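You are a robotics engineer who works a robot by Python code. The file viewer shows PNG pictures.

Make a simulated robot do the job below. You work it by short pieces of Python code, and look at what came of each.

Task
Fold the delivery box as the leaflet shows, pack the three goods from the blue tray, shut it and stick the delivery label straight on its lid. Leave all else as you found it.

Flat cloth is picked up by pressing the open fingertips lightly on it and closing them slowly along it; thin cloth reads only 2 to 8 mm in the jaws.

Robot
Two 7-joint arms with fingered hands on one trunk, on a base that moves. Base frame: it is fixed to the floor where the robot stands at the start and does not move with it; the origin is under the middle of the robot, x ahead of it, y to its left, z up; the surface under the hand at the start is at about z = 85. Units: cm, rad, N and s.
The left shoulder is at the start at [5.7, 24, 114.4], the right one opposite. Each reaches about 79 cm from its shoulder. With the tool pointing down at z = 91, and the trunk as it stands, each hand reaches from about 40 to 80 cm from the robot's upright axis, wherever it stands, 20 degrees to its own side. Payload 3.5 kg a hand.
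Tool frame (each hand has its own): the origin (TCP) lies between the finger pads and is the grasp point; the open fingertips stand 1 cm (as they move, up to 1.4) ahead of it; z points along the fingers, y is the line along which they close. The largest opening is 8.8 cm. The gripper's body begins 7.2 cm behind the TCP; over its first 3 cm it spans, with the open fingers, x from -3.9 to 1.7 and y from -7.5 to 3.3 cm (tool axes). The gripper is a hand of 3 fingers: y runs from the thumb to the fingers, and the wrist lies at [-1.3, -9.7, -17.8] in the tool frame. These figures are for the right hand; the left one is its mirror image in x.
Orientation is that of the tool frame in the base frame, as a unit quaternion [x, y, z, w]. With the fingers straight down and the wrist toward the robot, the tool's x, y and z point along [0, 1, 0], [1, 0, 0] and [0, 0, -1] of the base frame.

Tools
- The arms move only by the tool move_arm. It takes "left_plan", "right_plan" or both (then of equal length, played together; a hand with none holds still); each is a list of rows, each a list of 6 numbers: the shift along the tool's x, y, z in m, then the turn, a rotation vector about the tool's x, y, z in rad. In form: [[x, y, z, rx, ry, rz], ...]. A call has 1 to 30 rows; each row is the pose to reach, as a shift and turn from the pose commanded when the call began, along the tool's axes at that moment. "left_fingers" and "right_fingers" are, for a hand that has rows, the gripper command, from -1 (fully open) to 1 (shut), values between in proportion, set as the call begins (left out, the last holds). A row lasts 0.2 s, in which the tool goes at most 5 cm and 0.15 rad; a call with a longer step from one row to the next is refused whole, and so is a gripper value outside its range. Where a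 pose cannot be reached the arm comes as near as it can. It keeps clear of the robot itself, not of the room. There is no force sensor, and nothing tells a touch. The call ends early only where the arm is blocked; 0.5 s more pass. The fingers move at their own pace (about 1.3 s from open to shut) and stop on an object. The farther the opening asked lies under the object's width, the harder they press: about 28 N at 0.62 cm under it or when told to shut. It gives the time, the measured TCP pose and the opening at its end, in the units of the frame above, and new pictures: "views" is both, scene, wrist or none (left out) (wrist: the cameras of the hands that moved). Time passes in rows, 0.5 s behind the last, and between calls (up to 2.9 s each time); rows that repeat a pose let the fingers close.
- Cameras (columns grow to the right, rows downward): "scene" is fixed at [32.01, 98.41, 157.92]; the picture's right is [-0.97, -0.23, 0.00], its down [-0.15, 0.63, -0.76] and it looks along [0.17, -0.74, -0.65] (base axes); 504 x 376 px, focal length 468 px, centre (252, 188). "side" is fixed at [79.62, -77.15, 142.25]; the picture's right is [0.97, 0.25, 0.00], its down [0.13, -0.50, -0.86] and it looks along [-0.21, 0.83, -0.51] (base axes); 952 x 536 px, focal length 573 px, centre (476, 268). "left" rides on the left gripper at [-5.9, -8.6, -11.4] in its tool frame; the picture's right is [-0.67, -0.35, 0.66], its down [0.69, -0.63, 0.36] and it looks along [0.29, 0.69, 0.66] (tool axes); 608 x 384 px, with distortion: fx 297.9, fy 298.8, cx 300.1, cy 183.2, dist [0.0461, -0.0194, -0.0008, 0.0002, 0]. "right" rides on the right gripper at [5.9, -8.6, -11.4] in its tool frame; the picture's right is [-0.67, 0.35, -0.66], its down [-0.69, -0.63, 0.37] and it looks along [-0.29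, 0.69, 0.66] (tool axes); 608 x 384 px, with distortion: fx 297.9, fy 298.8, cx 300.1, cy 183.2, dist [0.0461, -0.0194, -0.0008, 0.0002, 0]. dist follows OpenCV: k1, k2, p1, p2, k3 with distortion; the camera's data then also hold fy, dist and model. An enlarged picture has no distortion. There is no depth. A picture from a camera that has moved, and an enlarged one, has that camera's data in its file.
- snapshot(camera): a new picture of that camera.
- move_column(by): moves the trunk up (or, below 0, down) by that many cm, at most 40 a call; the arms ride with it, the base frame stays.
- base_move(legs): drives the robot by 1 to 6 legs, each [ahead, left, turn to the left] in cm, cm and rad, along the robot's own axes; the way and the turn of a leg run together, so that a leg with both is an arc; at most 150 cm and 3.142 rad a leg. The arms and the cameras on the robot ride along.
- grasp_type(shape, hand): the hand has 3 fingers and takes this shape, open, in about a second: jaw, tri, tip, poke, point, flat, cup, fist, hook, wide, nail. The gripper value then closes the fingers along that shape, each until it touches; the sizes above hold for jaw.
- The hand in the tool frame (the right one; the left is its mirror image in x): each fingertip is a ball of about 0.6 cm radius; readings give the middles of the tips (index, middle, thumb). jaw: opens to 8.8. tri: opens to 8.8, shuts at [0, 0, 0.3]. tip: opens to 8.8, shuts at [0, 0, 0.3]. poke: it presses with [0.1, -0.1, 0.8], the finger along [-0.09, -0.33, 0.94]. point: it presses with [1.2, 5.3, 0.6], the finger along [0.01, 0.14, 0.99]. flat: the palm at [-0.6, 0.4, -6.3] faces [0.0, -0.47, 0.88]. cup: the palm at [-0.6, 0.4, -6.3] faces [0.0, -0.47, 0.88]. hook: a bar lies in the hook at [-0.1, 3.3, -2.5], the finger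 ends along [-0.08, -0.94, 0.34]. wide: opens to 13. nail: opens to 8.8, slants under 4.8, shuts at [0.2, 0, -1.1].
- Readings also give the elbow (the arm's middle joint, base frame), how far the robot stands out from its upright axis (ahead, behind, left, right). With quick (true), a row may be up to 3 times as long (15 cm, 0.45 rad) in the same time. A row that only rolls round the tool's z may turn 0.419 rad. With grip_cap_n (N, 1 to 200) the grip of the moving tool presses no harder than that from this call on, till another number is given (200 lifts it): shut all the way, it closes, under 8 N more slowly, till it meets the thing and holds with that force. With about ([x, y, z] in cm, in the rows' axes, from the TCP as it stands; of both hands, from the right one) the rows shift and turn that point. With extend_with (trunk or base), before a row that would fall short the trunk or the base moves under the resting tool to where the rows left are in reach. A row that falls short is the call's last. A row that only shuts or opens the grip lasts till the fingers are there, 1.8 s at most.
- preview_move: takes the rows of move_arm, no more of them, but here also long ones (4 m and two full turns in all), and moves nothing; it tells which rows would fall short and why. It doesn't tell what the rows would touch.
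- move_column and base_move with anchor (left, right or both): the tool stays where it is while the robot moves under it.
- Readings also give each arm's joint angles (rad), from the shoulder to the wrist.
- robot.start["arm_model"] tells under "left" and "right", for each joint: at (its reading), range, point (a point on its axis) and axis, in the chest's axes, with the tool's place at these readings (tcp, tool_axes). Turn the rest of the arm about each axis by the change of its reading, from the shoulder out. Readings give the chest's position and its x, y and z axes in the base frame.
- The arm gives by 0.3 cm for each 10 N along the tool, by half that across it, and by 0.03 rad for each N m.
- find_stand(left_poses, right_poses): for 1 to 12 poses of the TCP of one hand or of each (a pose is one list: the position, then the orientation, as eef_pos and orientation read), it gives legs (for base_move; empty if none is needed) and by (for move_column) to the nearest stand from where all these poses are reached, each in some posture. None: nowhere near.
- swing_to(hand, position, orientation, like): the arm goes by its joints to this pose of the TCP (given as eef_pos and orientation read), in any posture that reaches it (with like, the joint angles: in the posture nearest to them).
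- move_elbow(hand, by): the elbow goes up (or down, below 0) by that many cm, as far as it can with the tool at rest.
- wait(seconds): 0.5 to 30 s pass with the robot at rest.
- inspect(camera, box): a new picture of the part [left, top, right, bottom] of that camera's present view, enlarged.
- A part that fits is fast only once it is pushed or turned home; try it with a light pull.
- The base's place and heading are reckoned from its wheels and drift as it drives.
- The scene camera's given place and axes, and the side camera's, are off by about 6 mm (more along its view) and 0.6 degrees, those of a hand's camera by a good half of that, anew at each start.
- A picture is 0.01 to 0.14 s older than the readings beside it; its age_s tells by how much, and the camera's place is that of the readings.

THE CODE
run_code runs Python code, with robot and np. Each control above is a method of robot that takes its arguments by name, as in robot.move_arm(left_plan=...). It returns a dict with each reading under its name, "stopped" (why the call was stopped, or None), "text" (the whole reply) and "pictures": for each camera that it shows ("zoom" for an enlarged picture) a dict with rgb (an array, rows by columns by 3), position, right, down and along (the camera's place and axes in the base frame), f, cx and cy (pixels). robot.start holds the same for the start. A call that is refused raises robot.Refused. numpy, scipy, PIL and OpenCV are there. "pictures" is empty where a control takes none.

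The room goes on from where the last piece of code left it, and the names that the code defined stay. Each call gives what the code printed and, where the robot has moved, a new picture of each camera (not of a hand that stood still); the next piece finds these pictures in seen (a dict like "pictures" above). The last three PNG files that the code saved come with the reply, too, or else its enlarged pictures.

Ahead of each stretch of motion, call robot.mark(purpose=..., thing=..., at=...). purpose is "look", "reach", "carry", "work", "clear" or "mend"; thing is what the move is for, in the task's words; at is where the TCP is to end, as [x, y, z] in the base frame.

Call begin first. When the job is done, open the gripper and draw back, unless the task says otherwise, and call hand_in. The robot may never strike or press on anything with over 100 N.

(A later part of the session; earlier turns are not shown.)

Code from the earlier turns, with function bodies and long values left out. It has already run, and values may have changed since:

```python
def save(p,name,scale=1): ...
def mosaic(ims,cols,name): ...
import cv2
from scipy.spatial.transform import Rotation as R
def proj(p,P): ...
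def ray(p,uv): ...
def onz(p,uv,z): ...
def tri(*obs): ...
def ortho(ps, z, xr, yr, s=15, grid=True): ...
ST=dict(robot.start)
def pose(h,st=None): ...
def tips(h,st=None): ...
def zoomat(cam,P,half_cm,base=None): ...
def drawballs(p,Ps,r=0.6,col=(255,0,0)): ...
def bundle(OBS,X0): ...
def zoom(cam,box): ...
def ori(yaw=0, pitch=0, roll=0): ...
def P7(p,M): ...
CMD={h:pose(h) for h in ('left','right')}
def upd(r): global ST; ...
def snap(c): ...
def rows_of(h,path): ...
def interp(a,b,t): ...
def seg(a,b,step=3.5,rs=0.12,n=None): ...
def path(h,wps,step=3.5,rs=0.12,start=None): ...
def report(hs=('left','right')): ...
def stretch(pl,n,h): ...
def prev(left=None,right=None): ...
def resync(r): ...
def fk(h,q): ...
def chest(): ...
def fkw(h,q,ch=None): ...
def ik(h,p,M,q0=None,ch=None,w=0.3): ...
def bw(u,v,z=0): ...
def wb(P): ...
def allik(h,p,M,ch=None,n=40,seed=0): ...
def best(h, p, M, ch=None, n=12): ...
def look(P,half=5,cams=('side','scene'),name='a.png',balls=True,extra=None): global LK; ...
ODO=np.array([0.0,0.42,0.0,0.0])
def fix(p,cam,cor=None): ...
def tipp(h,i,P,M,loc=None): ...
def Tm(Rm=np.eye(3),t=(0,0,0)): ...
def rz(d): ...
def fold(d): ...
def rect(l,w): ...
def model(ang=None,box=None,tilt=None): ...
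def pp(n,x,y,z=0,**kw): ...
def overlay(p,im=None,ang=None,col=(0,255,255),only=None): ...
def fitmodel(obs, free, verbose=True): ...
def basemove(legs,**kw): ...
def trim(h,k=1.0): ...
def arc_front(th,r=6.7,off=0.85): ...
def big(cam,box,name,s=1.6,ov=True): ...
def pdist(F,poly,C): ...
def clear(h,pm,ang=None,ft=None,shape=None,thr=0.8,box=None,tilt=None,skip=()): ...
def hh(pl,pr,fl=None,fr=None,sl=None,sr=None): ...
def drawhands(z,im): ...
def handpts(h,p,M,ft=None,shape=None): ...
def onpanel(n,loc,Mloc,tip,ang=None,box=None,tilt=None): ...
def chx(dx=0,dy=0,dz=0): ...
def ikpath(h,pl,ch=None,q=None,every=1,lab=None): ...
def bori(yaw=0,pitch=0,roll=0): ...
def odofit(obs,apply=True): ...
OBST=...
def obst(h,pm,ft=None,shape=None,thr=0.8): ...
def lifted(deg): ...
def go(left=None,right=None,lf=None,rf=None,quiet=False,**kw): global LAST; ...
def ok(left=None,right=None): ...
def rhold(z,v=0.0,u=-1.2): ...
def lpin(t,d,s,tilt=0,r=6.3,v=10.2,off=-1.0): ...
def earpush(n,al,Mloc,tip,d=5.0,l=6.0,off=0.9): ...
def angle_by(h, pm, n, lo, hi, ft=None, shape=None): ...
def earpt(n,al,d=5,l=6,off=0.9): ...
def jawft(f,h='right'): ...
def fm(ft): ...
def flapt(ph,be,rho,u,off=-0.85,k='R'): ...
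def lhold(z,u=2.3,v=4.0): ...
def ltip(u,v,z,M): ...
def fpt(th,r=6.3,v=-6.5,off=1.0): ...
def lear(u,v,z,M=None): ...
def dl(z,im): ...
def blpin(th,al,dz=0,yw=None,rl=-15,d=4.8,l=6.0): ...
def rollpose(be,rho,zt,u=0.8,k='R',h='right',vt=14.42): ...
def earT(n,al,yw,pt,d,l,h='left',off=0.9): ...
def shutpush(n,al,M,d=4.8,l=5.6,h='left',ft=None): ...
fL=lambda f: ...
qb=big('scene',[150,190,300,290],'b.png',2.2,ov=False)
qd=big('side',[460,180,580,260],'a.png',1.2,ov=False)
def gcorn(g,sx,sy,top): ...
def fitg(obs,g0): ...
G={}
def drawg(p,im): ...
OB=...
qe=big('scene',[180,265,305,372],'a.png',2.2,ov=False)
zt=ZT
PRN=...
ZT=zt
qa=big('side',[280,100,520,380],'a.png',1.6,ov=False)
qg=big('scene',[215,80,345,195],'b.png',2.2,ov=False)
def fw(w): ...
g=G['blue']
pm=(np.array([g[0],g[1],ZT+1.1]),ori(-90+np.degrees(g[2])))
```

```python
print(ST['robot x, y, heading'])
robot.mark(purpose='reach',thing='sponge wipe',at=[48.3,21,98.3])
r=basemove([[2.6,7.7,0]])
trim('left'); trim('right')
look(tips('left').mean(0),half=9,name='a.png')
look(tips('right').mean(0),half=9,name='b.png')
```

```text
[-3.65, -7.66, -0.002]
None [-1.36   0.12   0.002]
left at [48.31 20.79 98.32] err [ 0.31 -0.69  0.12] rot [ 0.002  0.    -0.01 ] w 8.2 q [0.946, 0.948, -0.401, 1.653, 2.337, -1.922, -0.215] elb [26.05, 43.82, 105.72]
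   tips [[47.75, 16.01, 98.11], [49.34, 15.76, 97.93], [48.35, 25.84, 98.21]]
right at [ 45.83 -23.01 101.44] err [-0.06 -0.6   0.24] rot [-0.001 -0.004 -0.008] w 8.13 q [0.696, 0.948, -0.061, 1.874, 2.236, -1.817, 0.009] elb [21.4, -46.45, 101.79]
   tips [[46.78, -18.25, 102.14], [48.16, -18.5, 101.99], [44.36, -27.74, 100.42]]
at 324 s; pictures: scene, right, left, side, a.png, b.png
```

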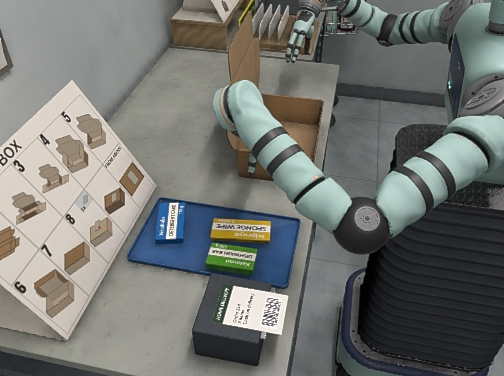

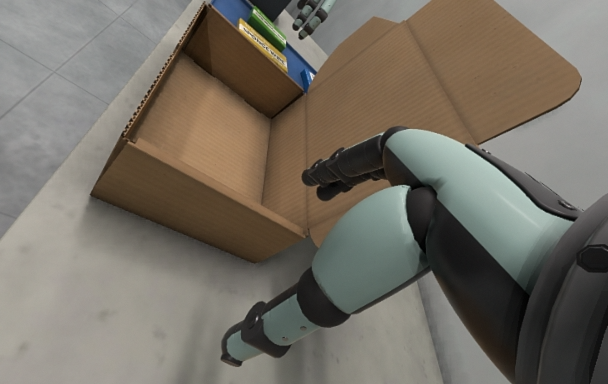

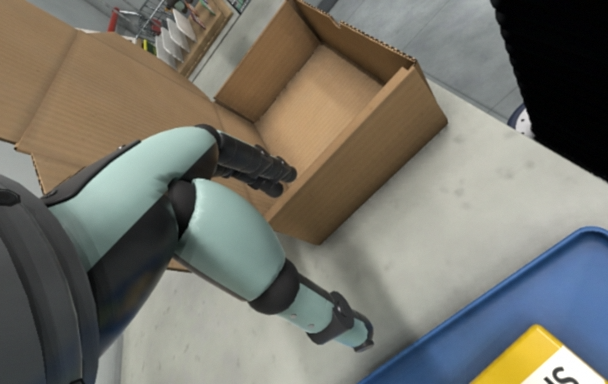

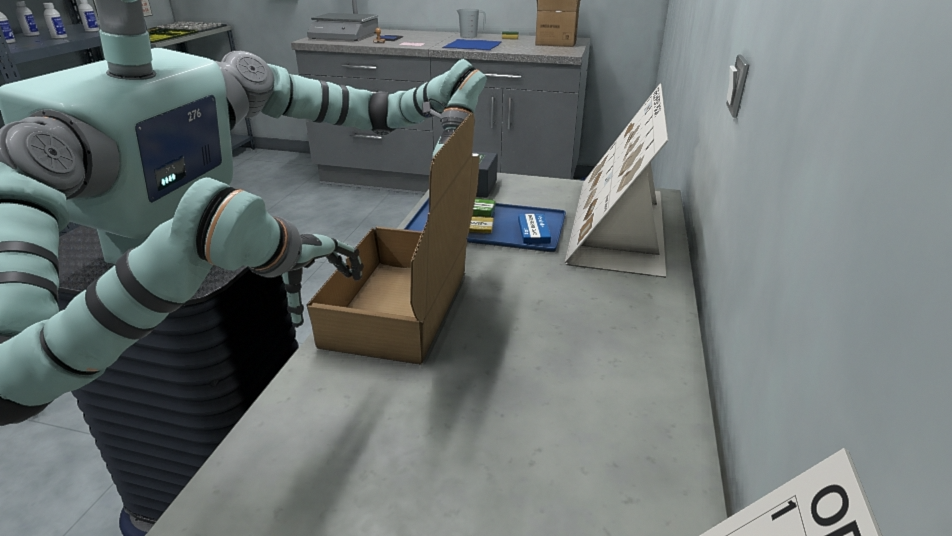

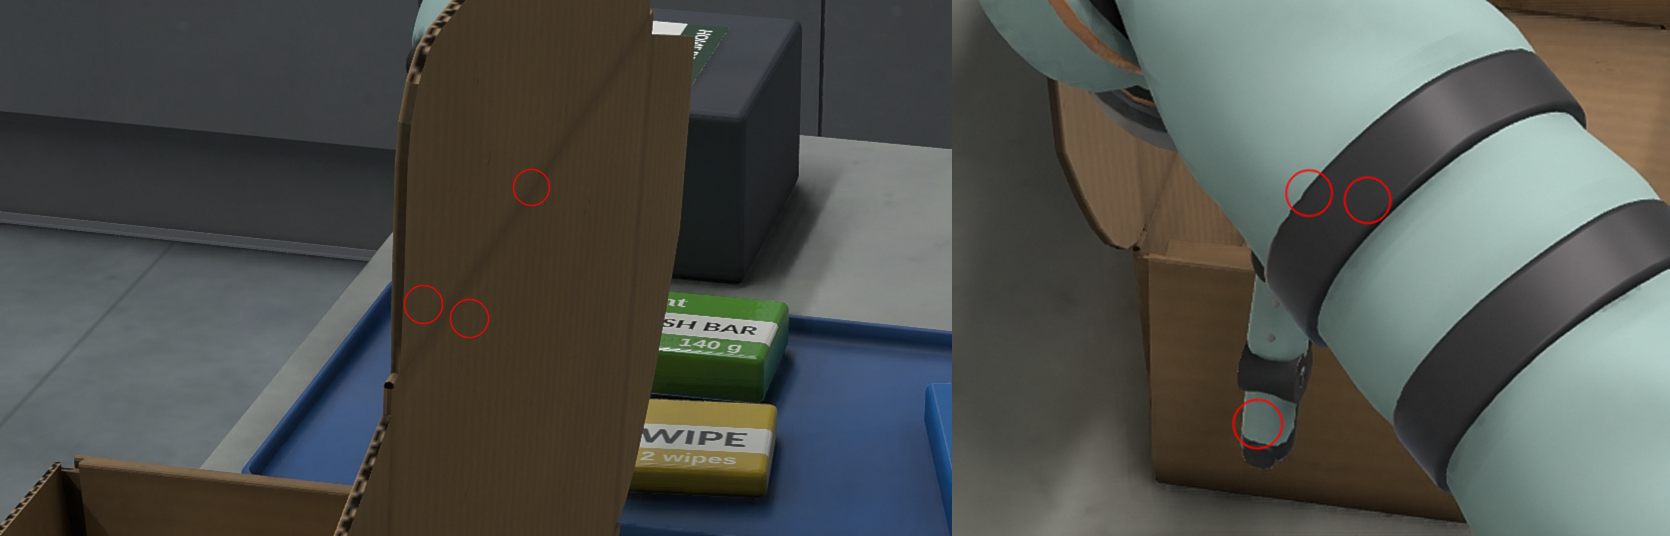

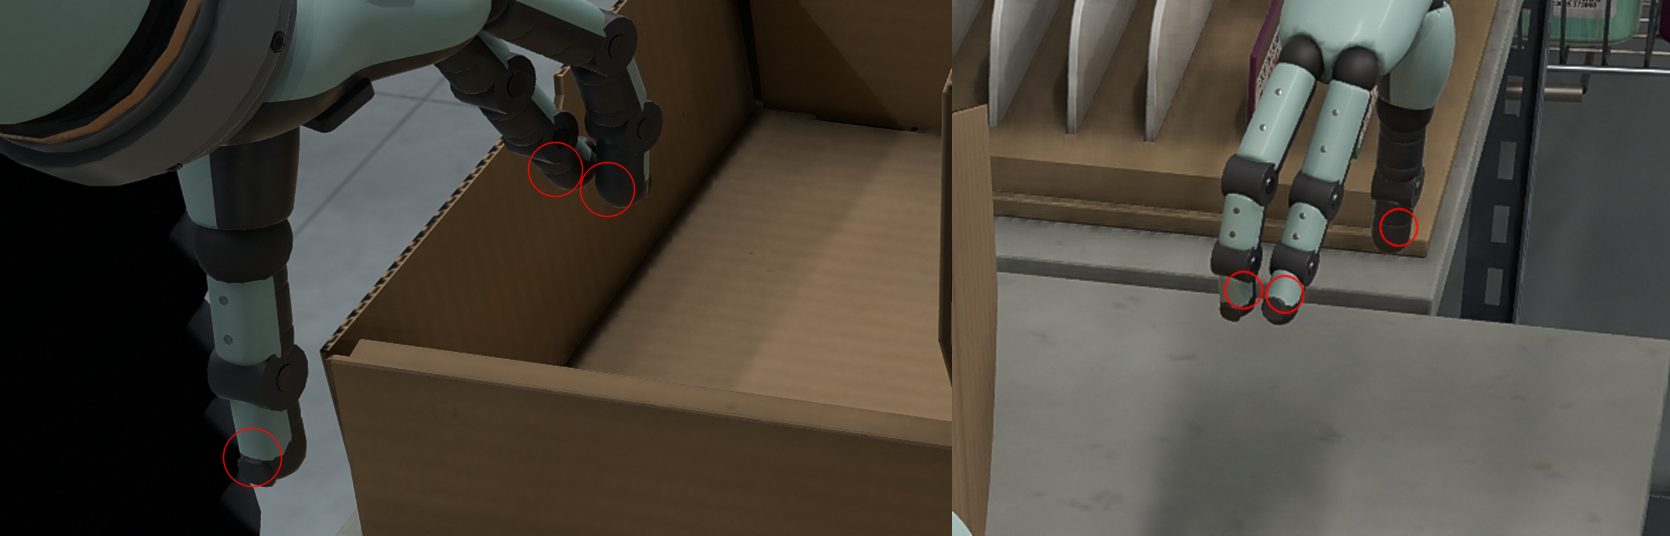

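```python
k=376/536
obs=[(LK['side'],(559,163),'right',0),(LK['side'],(614,183),'right',1),(LK['side'],(260,456),'right',2),
(LK['scene'],((1281-952)*k,305*k),'right',0),(LK['scene'],((1239-952)*k,302*k),'right',1),(LK['scene'],((1394-952)*k,235*k),'right',2)]
zl=zoomat('scene',tips('left').mean(0),9); obs.append((zl,((1266-952)*k,441*k),'left',2))
O0=ODO.copy(); odofit(obs)
def regood(O0):
    c=np.array([55,-15,85.]); da=ODO[3]-O0[3]; Rz=R.from_euler('z',da).as_matrix()
    for kk,g in list(G.items())+[('prn',PRN)]:
        P=np.array([g[0],g[1],85.]); P=Rz@(P-c-O0[:3])+c+ODO[:3]; g[0],g[1]=P[:2]; g[2]+=da
regood(O0); print(G,PRN)
L=snap('left'); Rr=snap('right')
save(cv2.resize(drawg(L,overlay(L,L['rgb'].copy())),None,fx=2,fy=2,interpolation=cv2.INTER_CUBIC),'a.png')
save(cv2.resize(drawg(Rr,overlay(Rr,Rr['rgb'].copy())),None,fx=2,fy=2,interpolation=cv2.INTER_CUBIC),'b.png')
```

```text
odo change [ 0.025 -0.477 -0.007] res [ 0.09 -0.06  0.03 -0.07  0.11 -0.19  0.08 -0.15  0.08 -0.17  0.07 -0.11 -0.   -0.1  -0.08]
ODO [-0.006  0.001  0.    -0.   ] [array([46.231, -1.242, 85.2  ]), np.float64(0.02686739626910901)]
{'yellow': array([49.426, 31.169,  0.154, 12.513,  5.622,  1.009]), 'green': array([49.278, 39.499,  0.043,  9.501,  5.51 ,  1.71 ]), 'blue': array([64.715, 32.458,  1.855, 10.946,  5.782,  1.542])} [44.992 54.247  0.023 10.999 11.852  7.281]
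at 327 s; pictures: a.png, b.png
```

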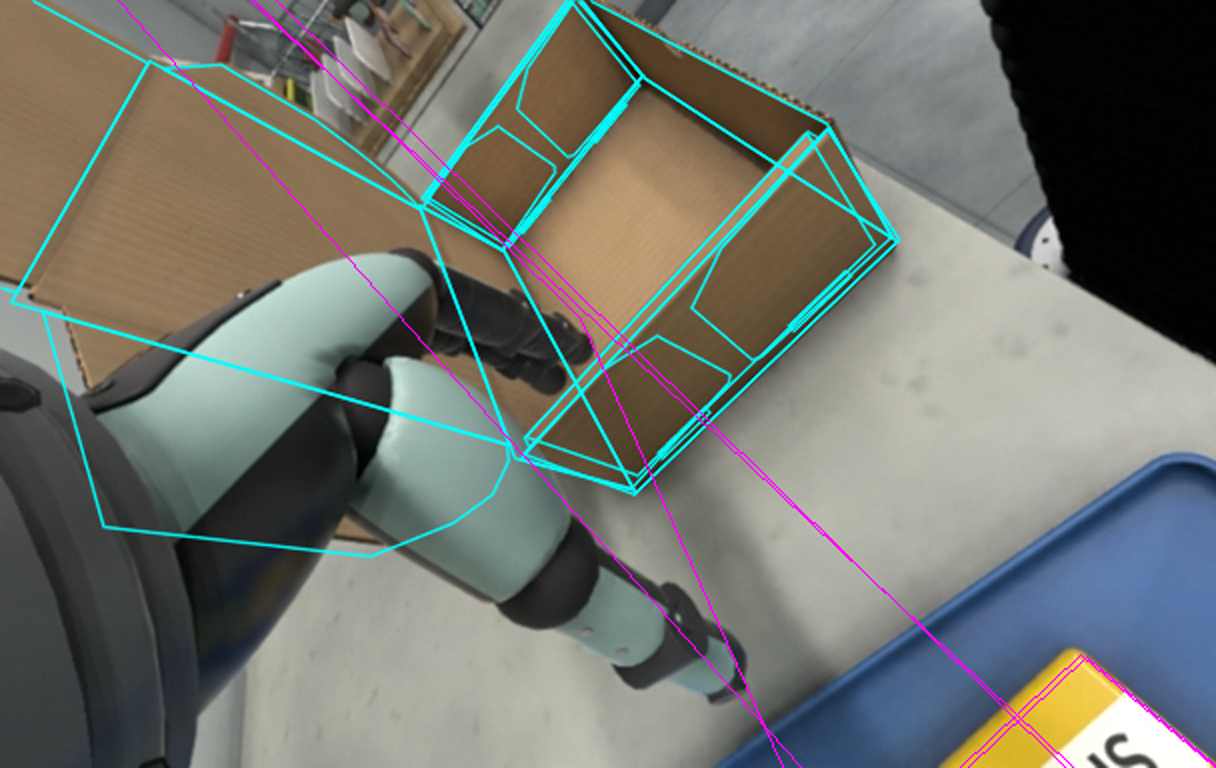

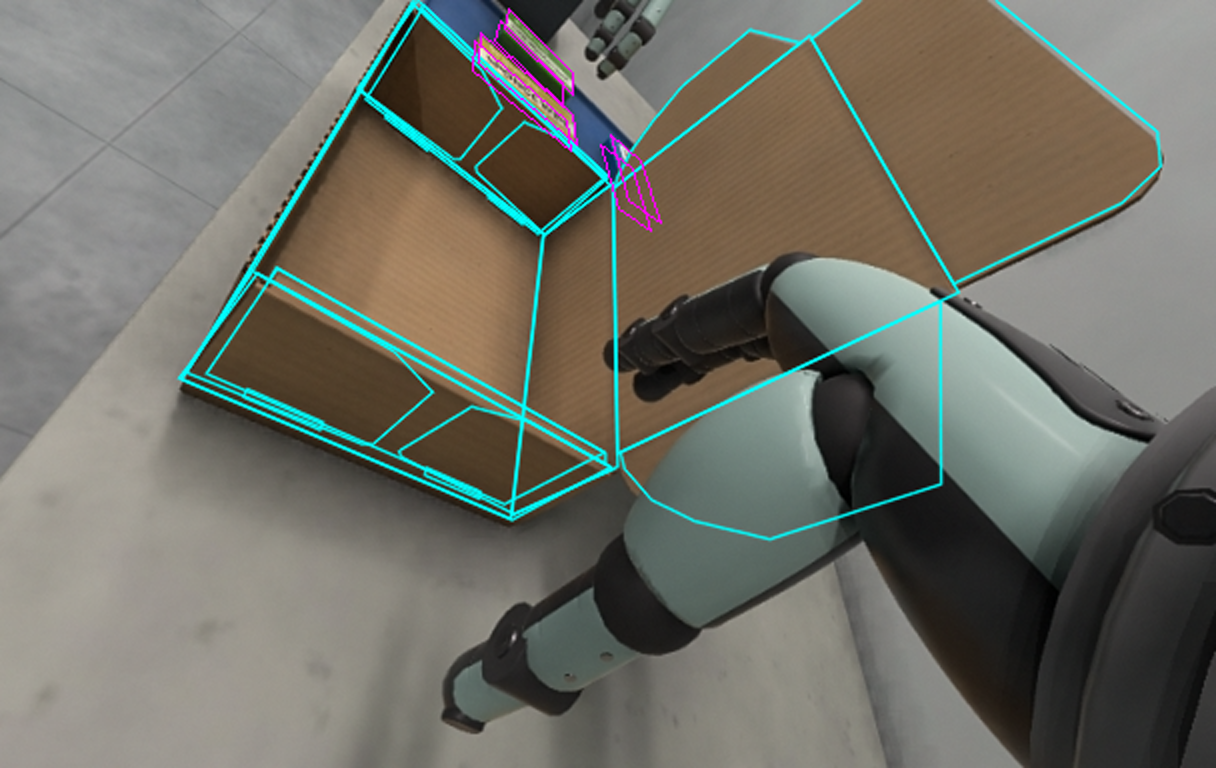

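```python
def gpose(k,dz):
    g=G[k]; return (np.array([g[0],g[1],ZT+dz]),ori(-90+np.degrees(g[2])))
print([np.round(onz(qb,uv,z),2) for uv,z in (((680,180),86.4),((680,200),85.43))])
G['yellow'][1]-=0.1
p,M=gpose('yellow',3.2)
pl=path('left',[(p+[0,-1.5,4],M),(p,M,2.0)])
print(ok(left=pl))
robot.mark(purpose='reach',thing='sponge wipe',at=list(gpose('yellow',0.95)[0]))
go(left=pl,lf=-0.62,grip_cap_n=15)
print(ST['left_fingertips'])
def drawg(p,im,keys=None):
    im=im.copy()
    for k,g in G.items():
        if keys and k not in keys: continue
        for t in (0,1):
            P=np.array([gcorn(g,a,b,t) for a,b in((1,1),(1,-1),(-1,-1),(-1,1))])
            if ((P-p['position'])@p['along']).min()<3: continue
            cv2.polylines(im,[np.round(proj(p,P)).astype(np.int32)],True,(255,0,255),1)
    return im
L=snap('left'); save(cv2.resize(drawg(L,drawballs(L,tips('left')),['yellow']),None,fx=2,fy=2,interpolation=cv2.INTER_CUBIC),'a.png')
look(p-[0,0,1.5],half=8,name='b.png',extra=drawg)
```

```text
[array([50.46, 25.34, 86.4 ]), array([50.51, 25.21, 85.43])]
every row is in reach
left fingertips at the last pose, as now bent (base frame): [[49.7, 26.1, 88.4], [51.2, 26.2, 88.2], [48.7, 35.9, 88.5]]
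True
NOTE ["left joints allow a turn about the tool's z of: [1.222, -2.443]"]
left at [49.6  30.99 88.59] err [ 0.17 -0.08 -0.04] rot [-0.004 -0.    -0.   ] w 7.21 q [0.675, 0.949, -0.243, 1.468, 2.19, -1.848, -0.511] elb [21.32, 45.59, 101.09]
   tips [[49.71, 26.7, 88.3], [51.19, 26.99, 88.3], [48.97, 35.24, 88.22]]
[[-0.55, 4.25, 0.31], [0.96, 4.2, 0.31], [0.03, -4.3, 0.35]]
at 332 s; pictures: scene, left, side, a.png, b.png
```

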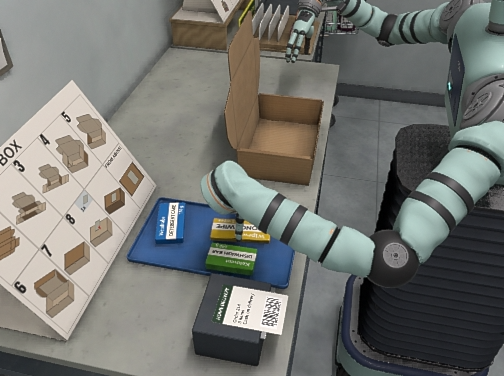

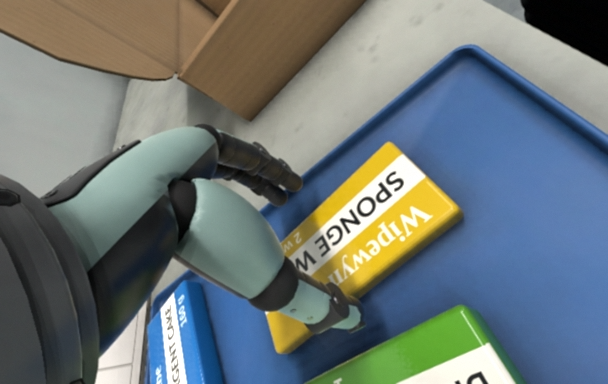

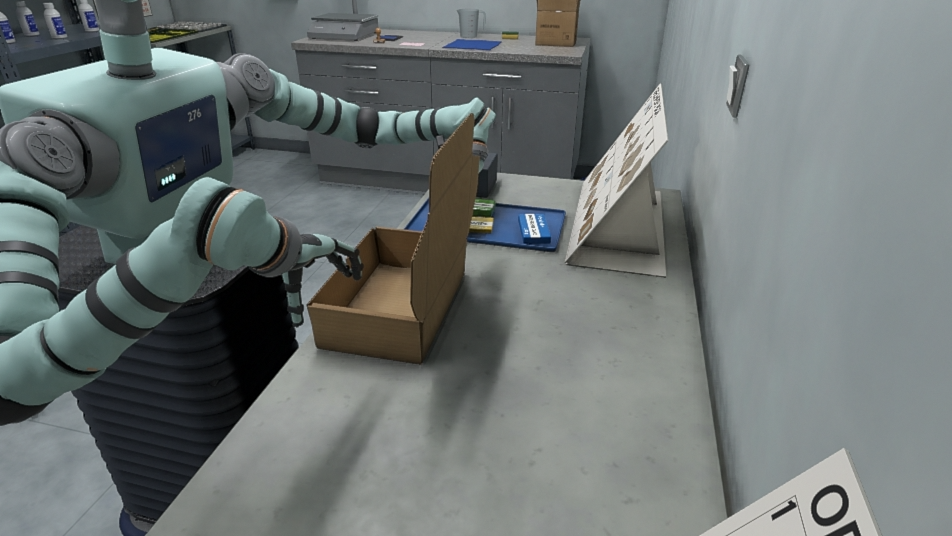

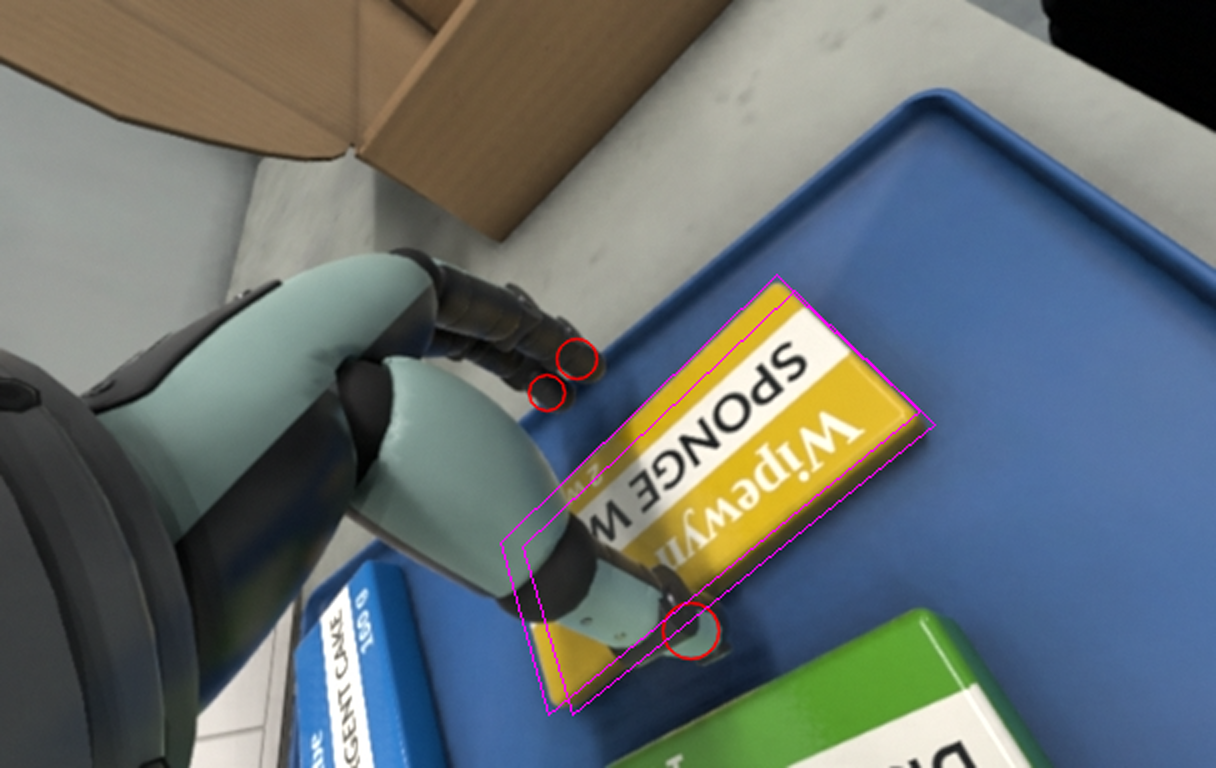

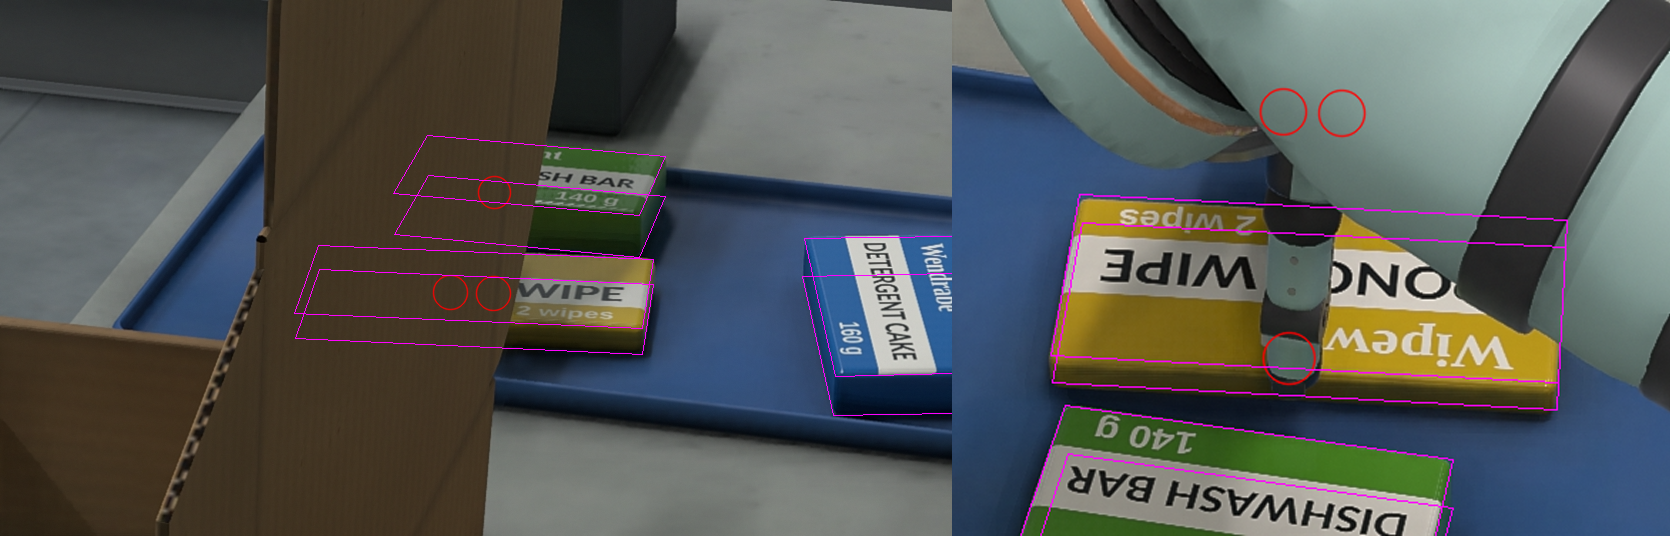

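```python
p,M=gpose('yellow',1.05); p=p+[-0.15,0.1,0]
go(left=path('left',[(p,M,1.2)]),quiet=True)
go(left=[(p,M)],lf=1,grip_cap_n=15); print(ST['left_fingertips'])
robot.mark(purpose='carry',thing='sponge wipe',at=list(bw(0.5,-6.4,1.0)))
go(left=path('left',[(p+[0,0,1],M,1.0),(p+[0,-0.3,4],M,3)]))
```

```text
NOTE ["left joints allow a turn about the tool's z of: [3.491, -4.014]"]
NOTE ["left joints allow a turn about the tool's z of: [3.491, -4.014]"]
left at [49.34 31.03 86.4 ] err [ 0.06 -0.14 -0.08] rot [-0.002 -0.    -0.   ] w 5.39 q [0.648, 0.918, -0.243, 1.443, 2.145, -1.822, -0.56] elb [20.82, 45.26, 100.03]
   tips [[49.35, 27.78, 86.12], [50.73, 28.01, 86.1], [48.8, 34.23, 86.08]]
[[-0.49, 3.21, 0.29], [0.91, 3.2, 0.31], [-0.04, -3.25, 0.31]]
NOTE ["left joints allow a turn about the tool's z of: [1.047, -2.443]"]
left at [49.33 30.74 90.55] err [ 0.05 -0.13  0.07] rot [ 0.  0. -0.] w 5.39 q [0.702, 0.983, -0.257, 1.496, 2.227, -1.854, -0.468] elb [21.49, 46.25, 102.24]
   tips [[49.34, 27.49, 90.26], [50.72, 27.72, 90.24], [48.79, 33.95, 90.24]]
at 337 s; pictures: scene, left, side
```

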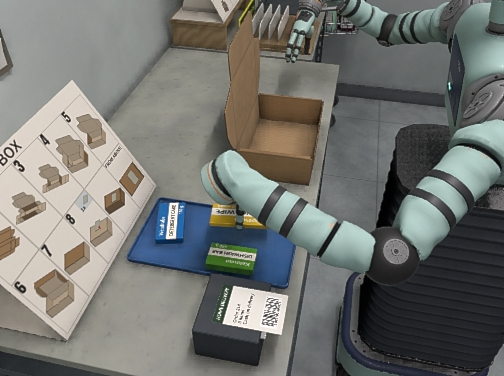

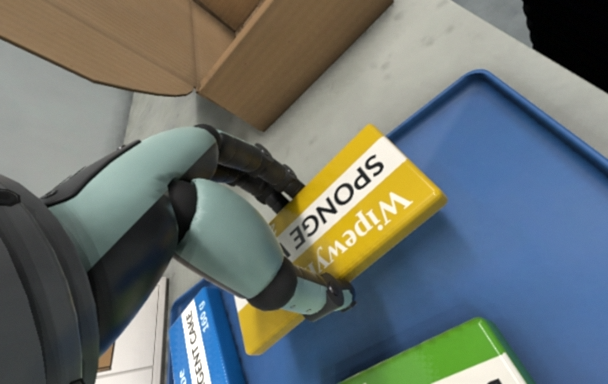

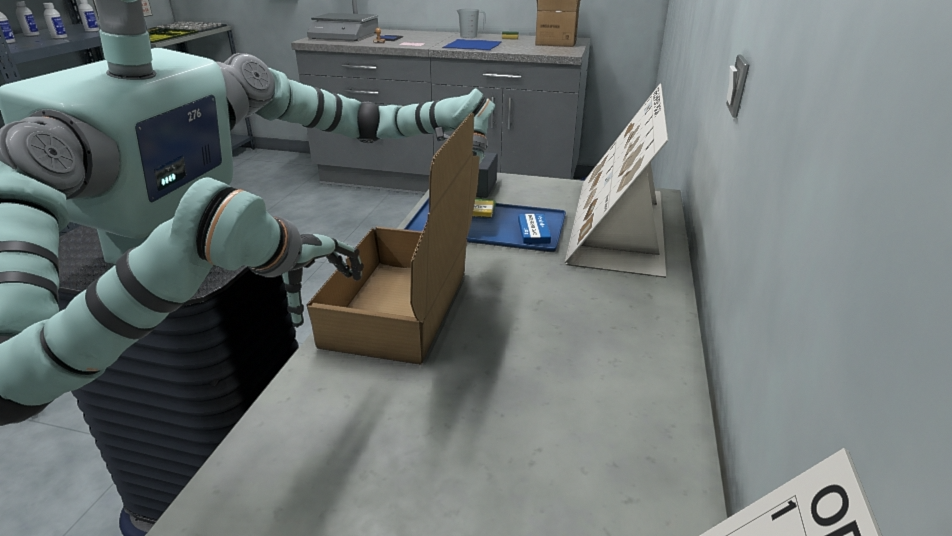

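```python
def place_path(v,u=0.4,zz=1.02):
    Mb=bori(-90)
    return path('left',[(bw(0.8,24.5,10.2),interp(CMD['left'],(CMD['left'][0],Mb),0.7)[1],4),(bw(0,19,11.4),Mb,4),(bw(0,min(v+3,9),11.4),Mb,4),(bw(0.2,v,9.5),Mb,3),(bw(u,v,3),Mb,3),(bw(u,v,zz),Mb,1.0)])
pl=place_path(-6.3)
ftl=np.array(ST['left_fingertips'])
for pm in pl: print(np.round(wb(pm[0]),1),clear('left',pm,ft=ftl,thr=1.0,skip=('base',)),hh(pm,CMD['right'],ftl,jawft(-1)))
print(ok(left=pl))
```

```text
[ 2.9 29.5  6.9]  f0/tip0 41.0
[ 1.8 27.   8.6]  f0/tip0 38.3
[ 0.8 24.5 10.2]  f0/tip0 35.6
[ 0.4 21.8 10.8]  f0/tip0 32.8
[-0.  19.  11.4]  f0/tip0 30.1
[ 0.  15.3 11.4]  f0/tip0 26.4
[ 0.  11.6 11.4]  f0/tip0 22.7
[-0.   7.9 11.4]  f0/tip0 19.0
[ 0.   4.1 11.4]  f0/tip0 15.3
[ 0.   0.4 11.4]  f0/tip0 11.6
[ 0.  -3.3 11.4]  f0/tip0 7.9
[ 0.1 -4.8 10.5]  f0/tip0 6.8
[ 0.2 -6.3  9.5]  f0/tip0 5.9
[ 0.3 -6.3  7.3]  f0/tip0 7.2
[ 0.3 -6.3  5.2]  palm/tip0 8.5
[ 0.4 -6.3  3. ] f0-iR 1.0 palm/tip0 9.6
[ 0.4 -6.3  2. ] f0-iR 1.0 palm/tip0 10.1
[ 0.4 -6.3  1. ] f0-iR 1.0 palm/tip0 10.8
every row is in reach
left fingertips at the last pose, as now bent (base frame): [[46.6, -10.8, 85.9], [47.9, -10.8, 85.9], [46.7, -4.3, 85.9]]
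True
at 339 s; pictures: scene, side
```

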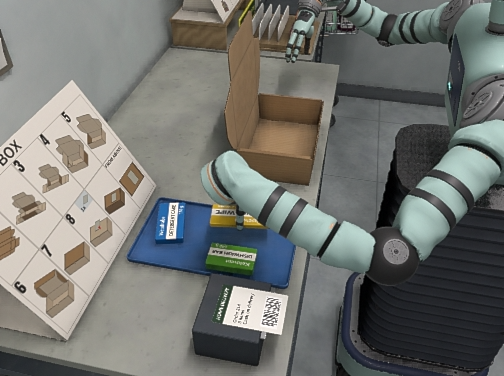

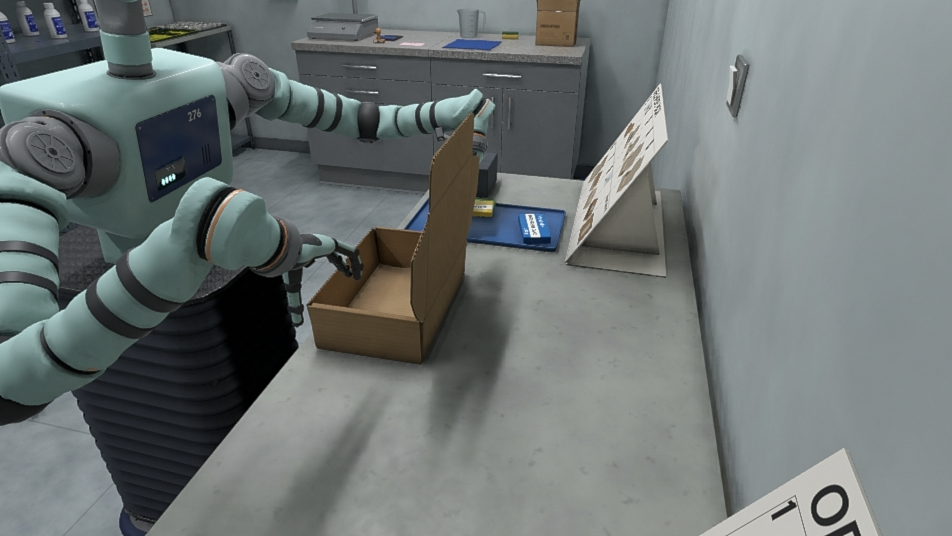

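```python
pl=place_path(-6.5)
go(left=pl,quiet=True)
robot.mark(purpose='clear',thing='sponge wipe',at=list(bw(0.2,-6,10.5)))
go(left=[CMD['left']],lf=-0.48)
```

```text
NOTE ["left joints allow a turn about the tool's z of: [1.222, -1.92]"]
NOTE ["left joints allow a turn about the tool's z of: [1.222, -1.92]"]
left at [46.92 -7.89 86.31] err [ 0.11 -0.16  0.09] rot [-0.006 -0.004  0.005] w 6.5 q [1.051, 0.276, -0.759, 1.431, 1.6, -1.508, -0.087] elb [30.99, 25.05, 98.56]
   tips [[46.58, -11.73, 85.91], [47.9, -11.68, 85.98], [46.7, -4.25, 86.04]]
at 347 s; pictures: scene, left, side
```

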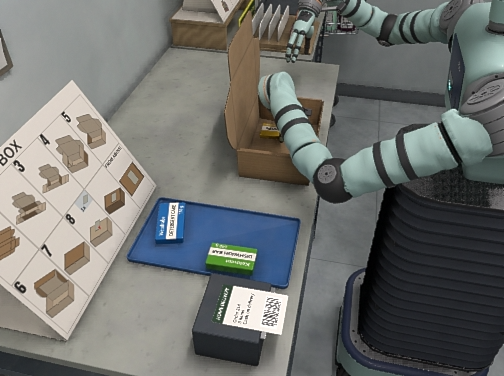

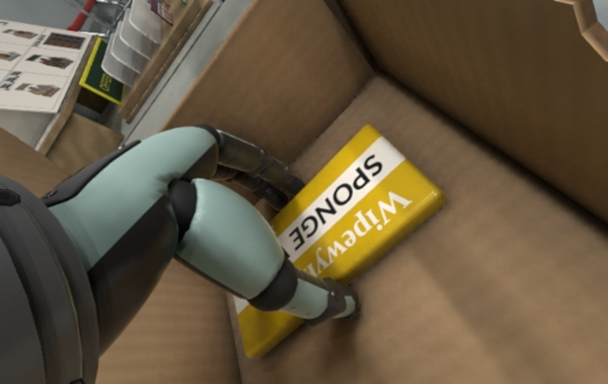

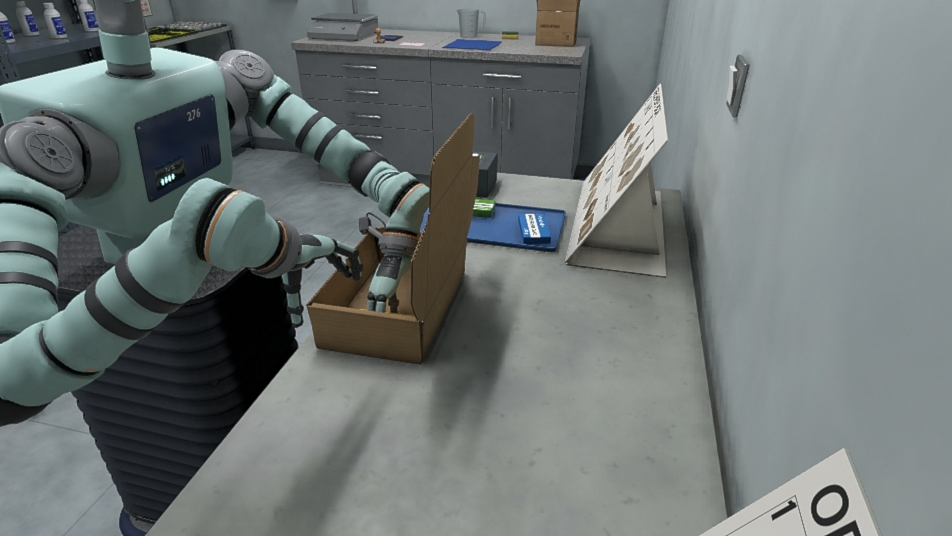

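```python
p,M=gpose('green',1.3); p=p+[-0.15,0,0]; Mb=bori(-90)
pl=path('left',[(bw(0.4,-6.4,3),Mb,2),(bw(0.1,-2,9),Mb,3.5),(bw(0,5,11.2),Mb,4),(bw(0.3,19,11.2),Mb,4.5),(p+[-0.4,-2.5,6],M,4.5),(p+[0,0,3],M,3),(p,M,1.5)])
ftl=jawft(-0.62,'left')
for pm in pl:
    c=clear('left',pm,ft=ftl,thr=1.0,skip=('base',)); o=obst('left',pm,ftl,thr=3)
    if c or o: print(np.round(wb(pm[0]),1),c,o)
if ok(left=pl):
    robot.mark(purpose='reach',thing='dishwash bar',at=list(p))
    go(left=pl,lf=-0.62)
```

```text
[ 0.4 -6.4  3. ] f0-iR 0.6, f1-iR 0.6 
every row is in reach
left fingertips at the last pose, as now bent (base frame): [[48.8, 35.6, 86.3], [50.2, 35.7, 86.4], [49.0, 43.4, 86.4]]
NOTE ["left joints allow a turn about the tool's z of: [3.142, -2.793]"]
left at [48.99 39.49 86.85] err [-0.14 -0.01  0.12] rot [0.004 0.002 0.001] w 7.26 q [0.703, 1.009, -0.246, 1.178, 2.34, -2.012, -0.796] elb [21.27, 46.96, 103.05]
   tips [[48.73, 35.37, 86.41], [50.02, 35.39, 86.46], [48.89, 43.85, 86.67]]
at 353 s; pictures: scene, left, side
```

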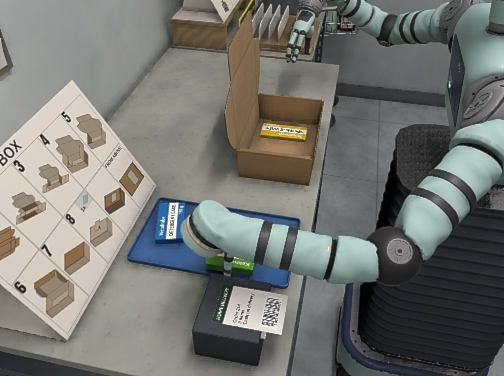

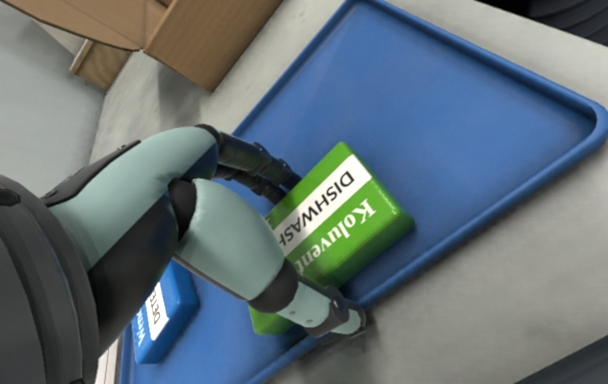

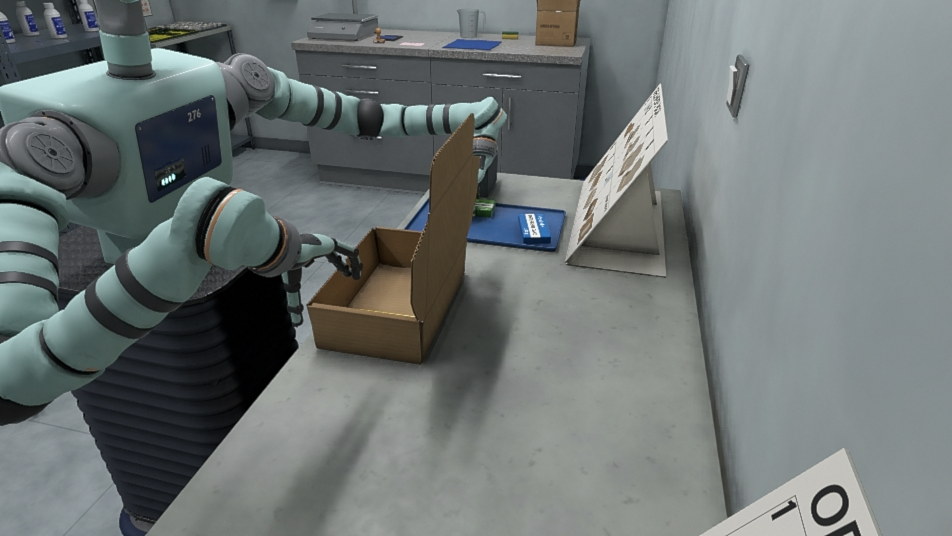

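```python
go(left=[CMD['left']],lf=1,grip_cap_n=15); print(ST['left_fingertips'])
hz=pose('left')[0][2]-ZT; print(hz)
if 5.0<ST['left_width']<5.9:
    p,M=CMD['left']; Mb=bori(-90); v=0.6; u=1.2
    pl=path('left',[(p+[0,0,1.2],M,1.2),(p+[0,-1.5,4.5],M,3.5),(bw(0.8,24.5,10.6),Mb,4),(bw(0.3,19,11.7),Mb,4),(bw(0.3,6,11.7),Mb,4),(bw(0.6,v,9.5),Mb,3),(bw(u,v,3.4),Mb,3),(bw(u,v,hz+0.02),Mb,1.0)])
    if ok(left=pl):
        robot.mark(purpose='carry',thing='dishwash bar',at=list(pl[-1][0]))
        go(left=pl)
```

```text
NOTE ["left joints allow a turn about the tool's z of: [3.142, -2.793]"]
left at [49.19 39.41 86.7 ] err [ 0.06 -0.09 -0.03] rot [0.004 0.002 0.003] w 5.65 q [0.702, 1.007, -0.246, 1.178, 2.339, -2.009, -0.796] elb [21.16, 46.77, 102.7]
   tips [[48.85, 36.86, 86.36], [50.23, 36.81, 86.36], [49.04, 43.51, 86.42]]
[[-0.46, 2.53, 0.33], [0.92, 2.65, 0.33], [0.04, -4.1, 0.3]]
1.269999999999996
every row is in reach
left fingertips at the last pose, as now bent (base frame): [[47.1, -3.1, 86.2], [48.5, -3.3, 86.2], [47.4, 3.4, 86.2]]
NOTE ["left joints allow a turn about the tool's z of: [3.84, -2.094]"]
left at [47.53 -0.91 86.54] err [ 0.12 -0.3   0.05] rot [ 0.    -0.004  0.003] w 5.37 q [0.969, 0.424, -0.677, 1.545, 1.702, -1.592, -0.131] elb [29.9, 29.88, 97.7]
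   tips [[47.12, -3.27, 86.24], [48.49, -3.46, 86.24], [47.41, 3.01, 86.28]]
at 363 s; pictures: scene, left, side
```

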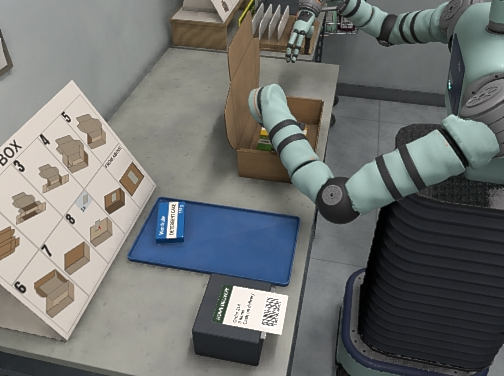

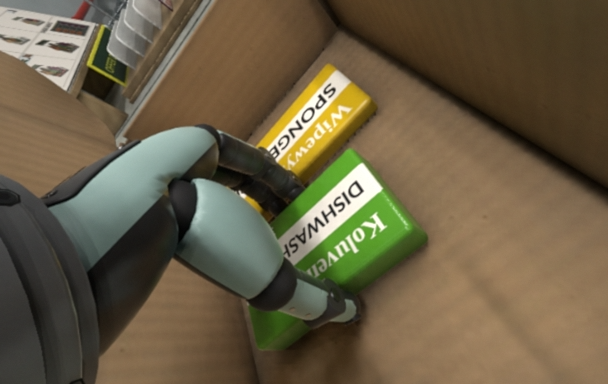

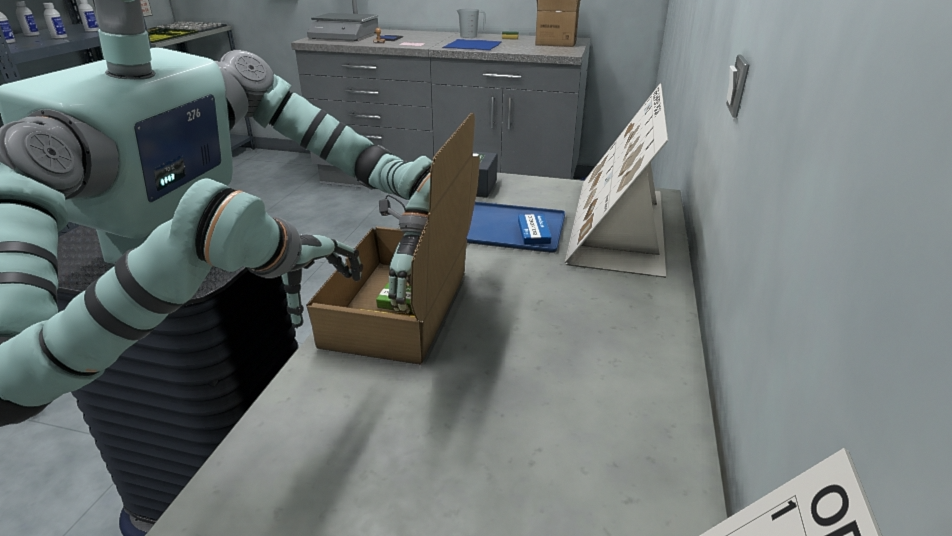

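```python
robot.mark(purpose='clear',thing='dishwash bar',at=list(bw(0.5,4,10.5)))
go(left=[CMD['left']],lf=-0.36)
g=G['blue']; p=np.array([g[0],g[1],ZT+1.25]); Mg=ori(np.degrees(g[2])-90); Mb=bori(-90)
print(np.degrees(g[2])-90)
def mid(t): return interp((p,Mb),(p,Mg),t)[1]
pl=path('left',[(bw(1.2,0.7,3.6),Mb,1.5),(bw(0.5,3,9.5),Mb,3.5),(bw(0,8,11.5),Mb,4),(bw(0.5,20,11.5),mid(0.1),4.5),(np.array([53,29.5,95]),mid(0.55),4.5),(p+[-2,0,5.5],Mg,4),(p+[0,0,2.8],Mg,3)],rs=0.14)
ftl=jawft(-0.66,'left')
OBST['leaflet']=([72,20.5,84],[95,66,120])
for pm in pl:
    c=clear('left',pm,ft=ftl,thr=2.0,skip=('base',)); o=obst('left',pm,ftl,thr=3)
    print(np.round(pm[0],1),c,o)
print(ok(left=pl))
```

```text
NOTE ["left joints allow a turn about the tool's z of: [3.84, -2.094]"]
left at [47.59 -0.68 86.42] err [ 0.18 -0.07 -0.07] rot [-0.004 -0.004  0.003] w 5.65 q [0.965, 0.424, -0.675, 1.545, 1.7, -1.588, -0.136] elb [29.75, 30.07, 97.55]
   tips [[47.05, -3.52, 86.14], [48.58, -3.44, 86.19], [47.57, 3.3, 86.05]]
16.301088300573667
[47.4 -0.6 87.6]  
[47.4 -0.5 88.8]  
[47.   0.6 91.8]  
[46.7  1.8 94.7]  
[46.3  4.3 95.7]  
[46.   6.8 96.7]  
[46.1 10.8 96.7]  
[46.1 14.8 96.7]  
[46.2 18.8 96.7]  
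[47.3 20.6 96.4]  
[48.5 22.3 96.1]  
[49.6 24.1 95.8]  
[50.7 25.9 95.6]  
[51.9 27.7 95.3]  
[53.  29.5 95. ]  
[54.6 30.  94.5]  
[56.2 30.5 94.1]  
[57.9 31.  93.6]  
[59.5 31.5 93.1]  
[61.1 32.  92.6]  
[62.7 32.5 92.2]  
[63.7 32.5 90.8]  f0-leaflet 2.6
[64.7 32.5 89.5]  f0-leaflet 1.6
every row is in reach
left fingertips at the last pose, as now bent (base frame): [[67.6, 32.6, 89.2], [67.3, 34.1, 89.2], [61.0, 31.4, 89.2]]
True
at 364 s; pictures: scene, side
```

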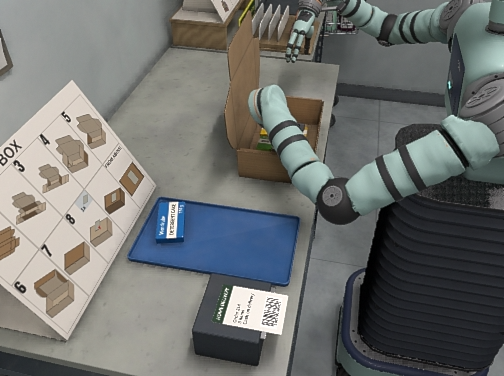

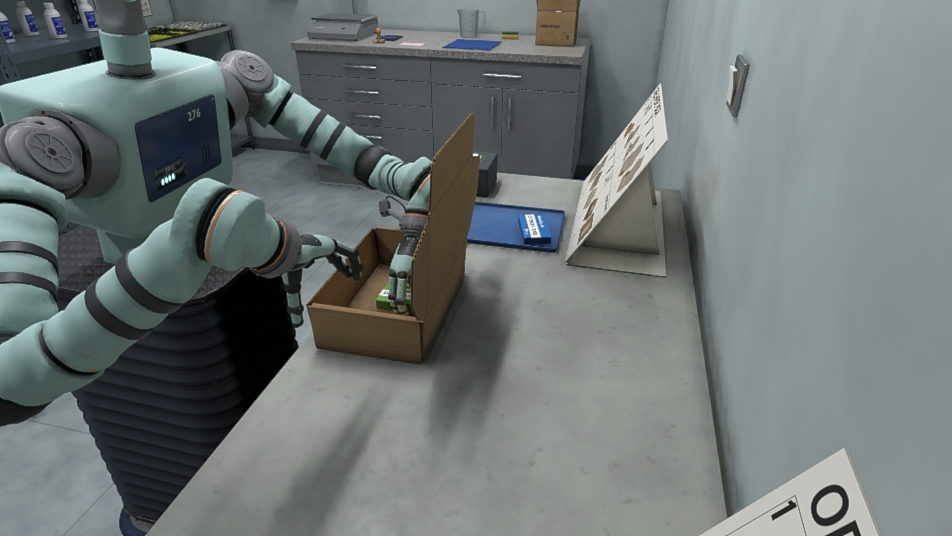

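```python
robot.mark(purpose='reach',thing='detergent cake',at=list(p))
go(left=[CMD['left']]+pl,lf=-0.62)
print(ST['left_fingertips'])
L=snap('left'); save(cv2.resize(drawg(L,drawballs(L,tips('left')),['blue']),None,fx=2,fy=2,interpolation=cv2.INTER_CUBIC),'a.png')
look(p,half=8,name='b.png',extra=lambda z,im:drawg(z,im,['blue']))
```

```text
NOTE ["left joints allow a turn about the tool's z of: [1.396, -1.396]"]
left at [64.8  32.35 89.45] err [ 0.08 -0.11 -0.03] rot [-0.     0.003  0.002] w 7.28 q [0.962, 0.803, -0.501, 1.309, 1.059, -1.532, 1.173] elb [27.92, 40.66, 102.91]
   tips [[68.93, 33.08, 89.09], [68.59, 34.47, 89.17], [60.7, 31.16, 89.14]]
[[-0.47, 4.17, 0.35], [0.96, 4.24, 0.27], [0.02, -4.27, 0.32]]
at 371 s; pictures: scene, left, side, a.png, b.png
```

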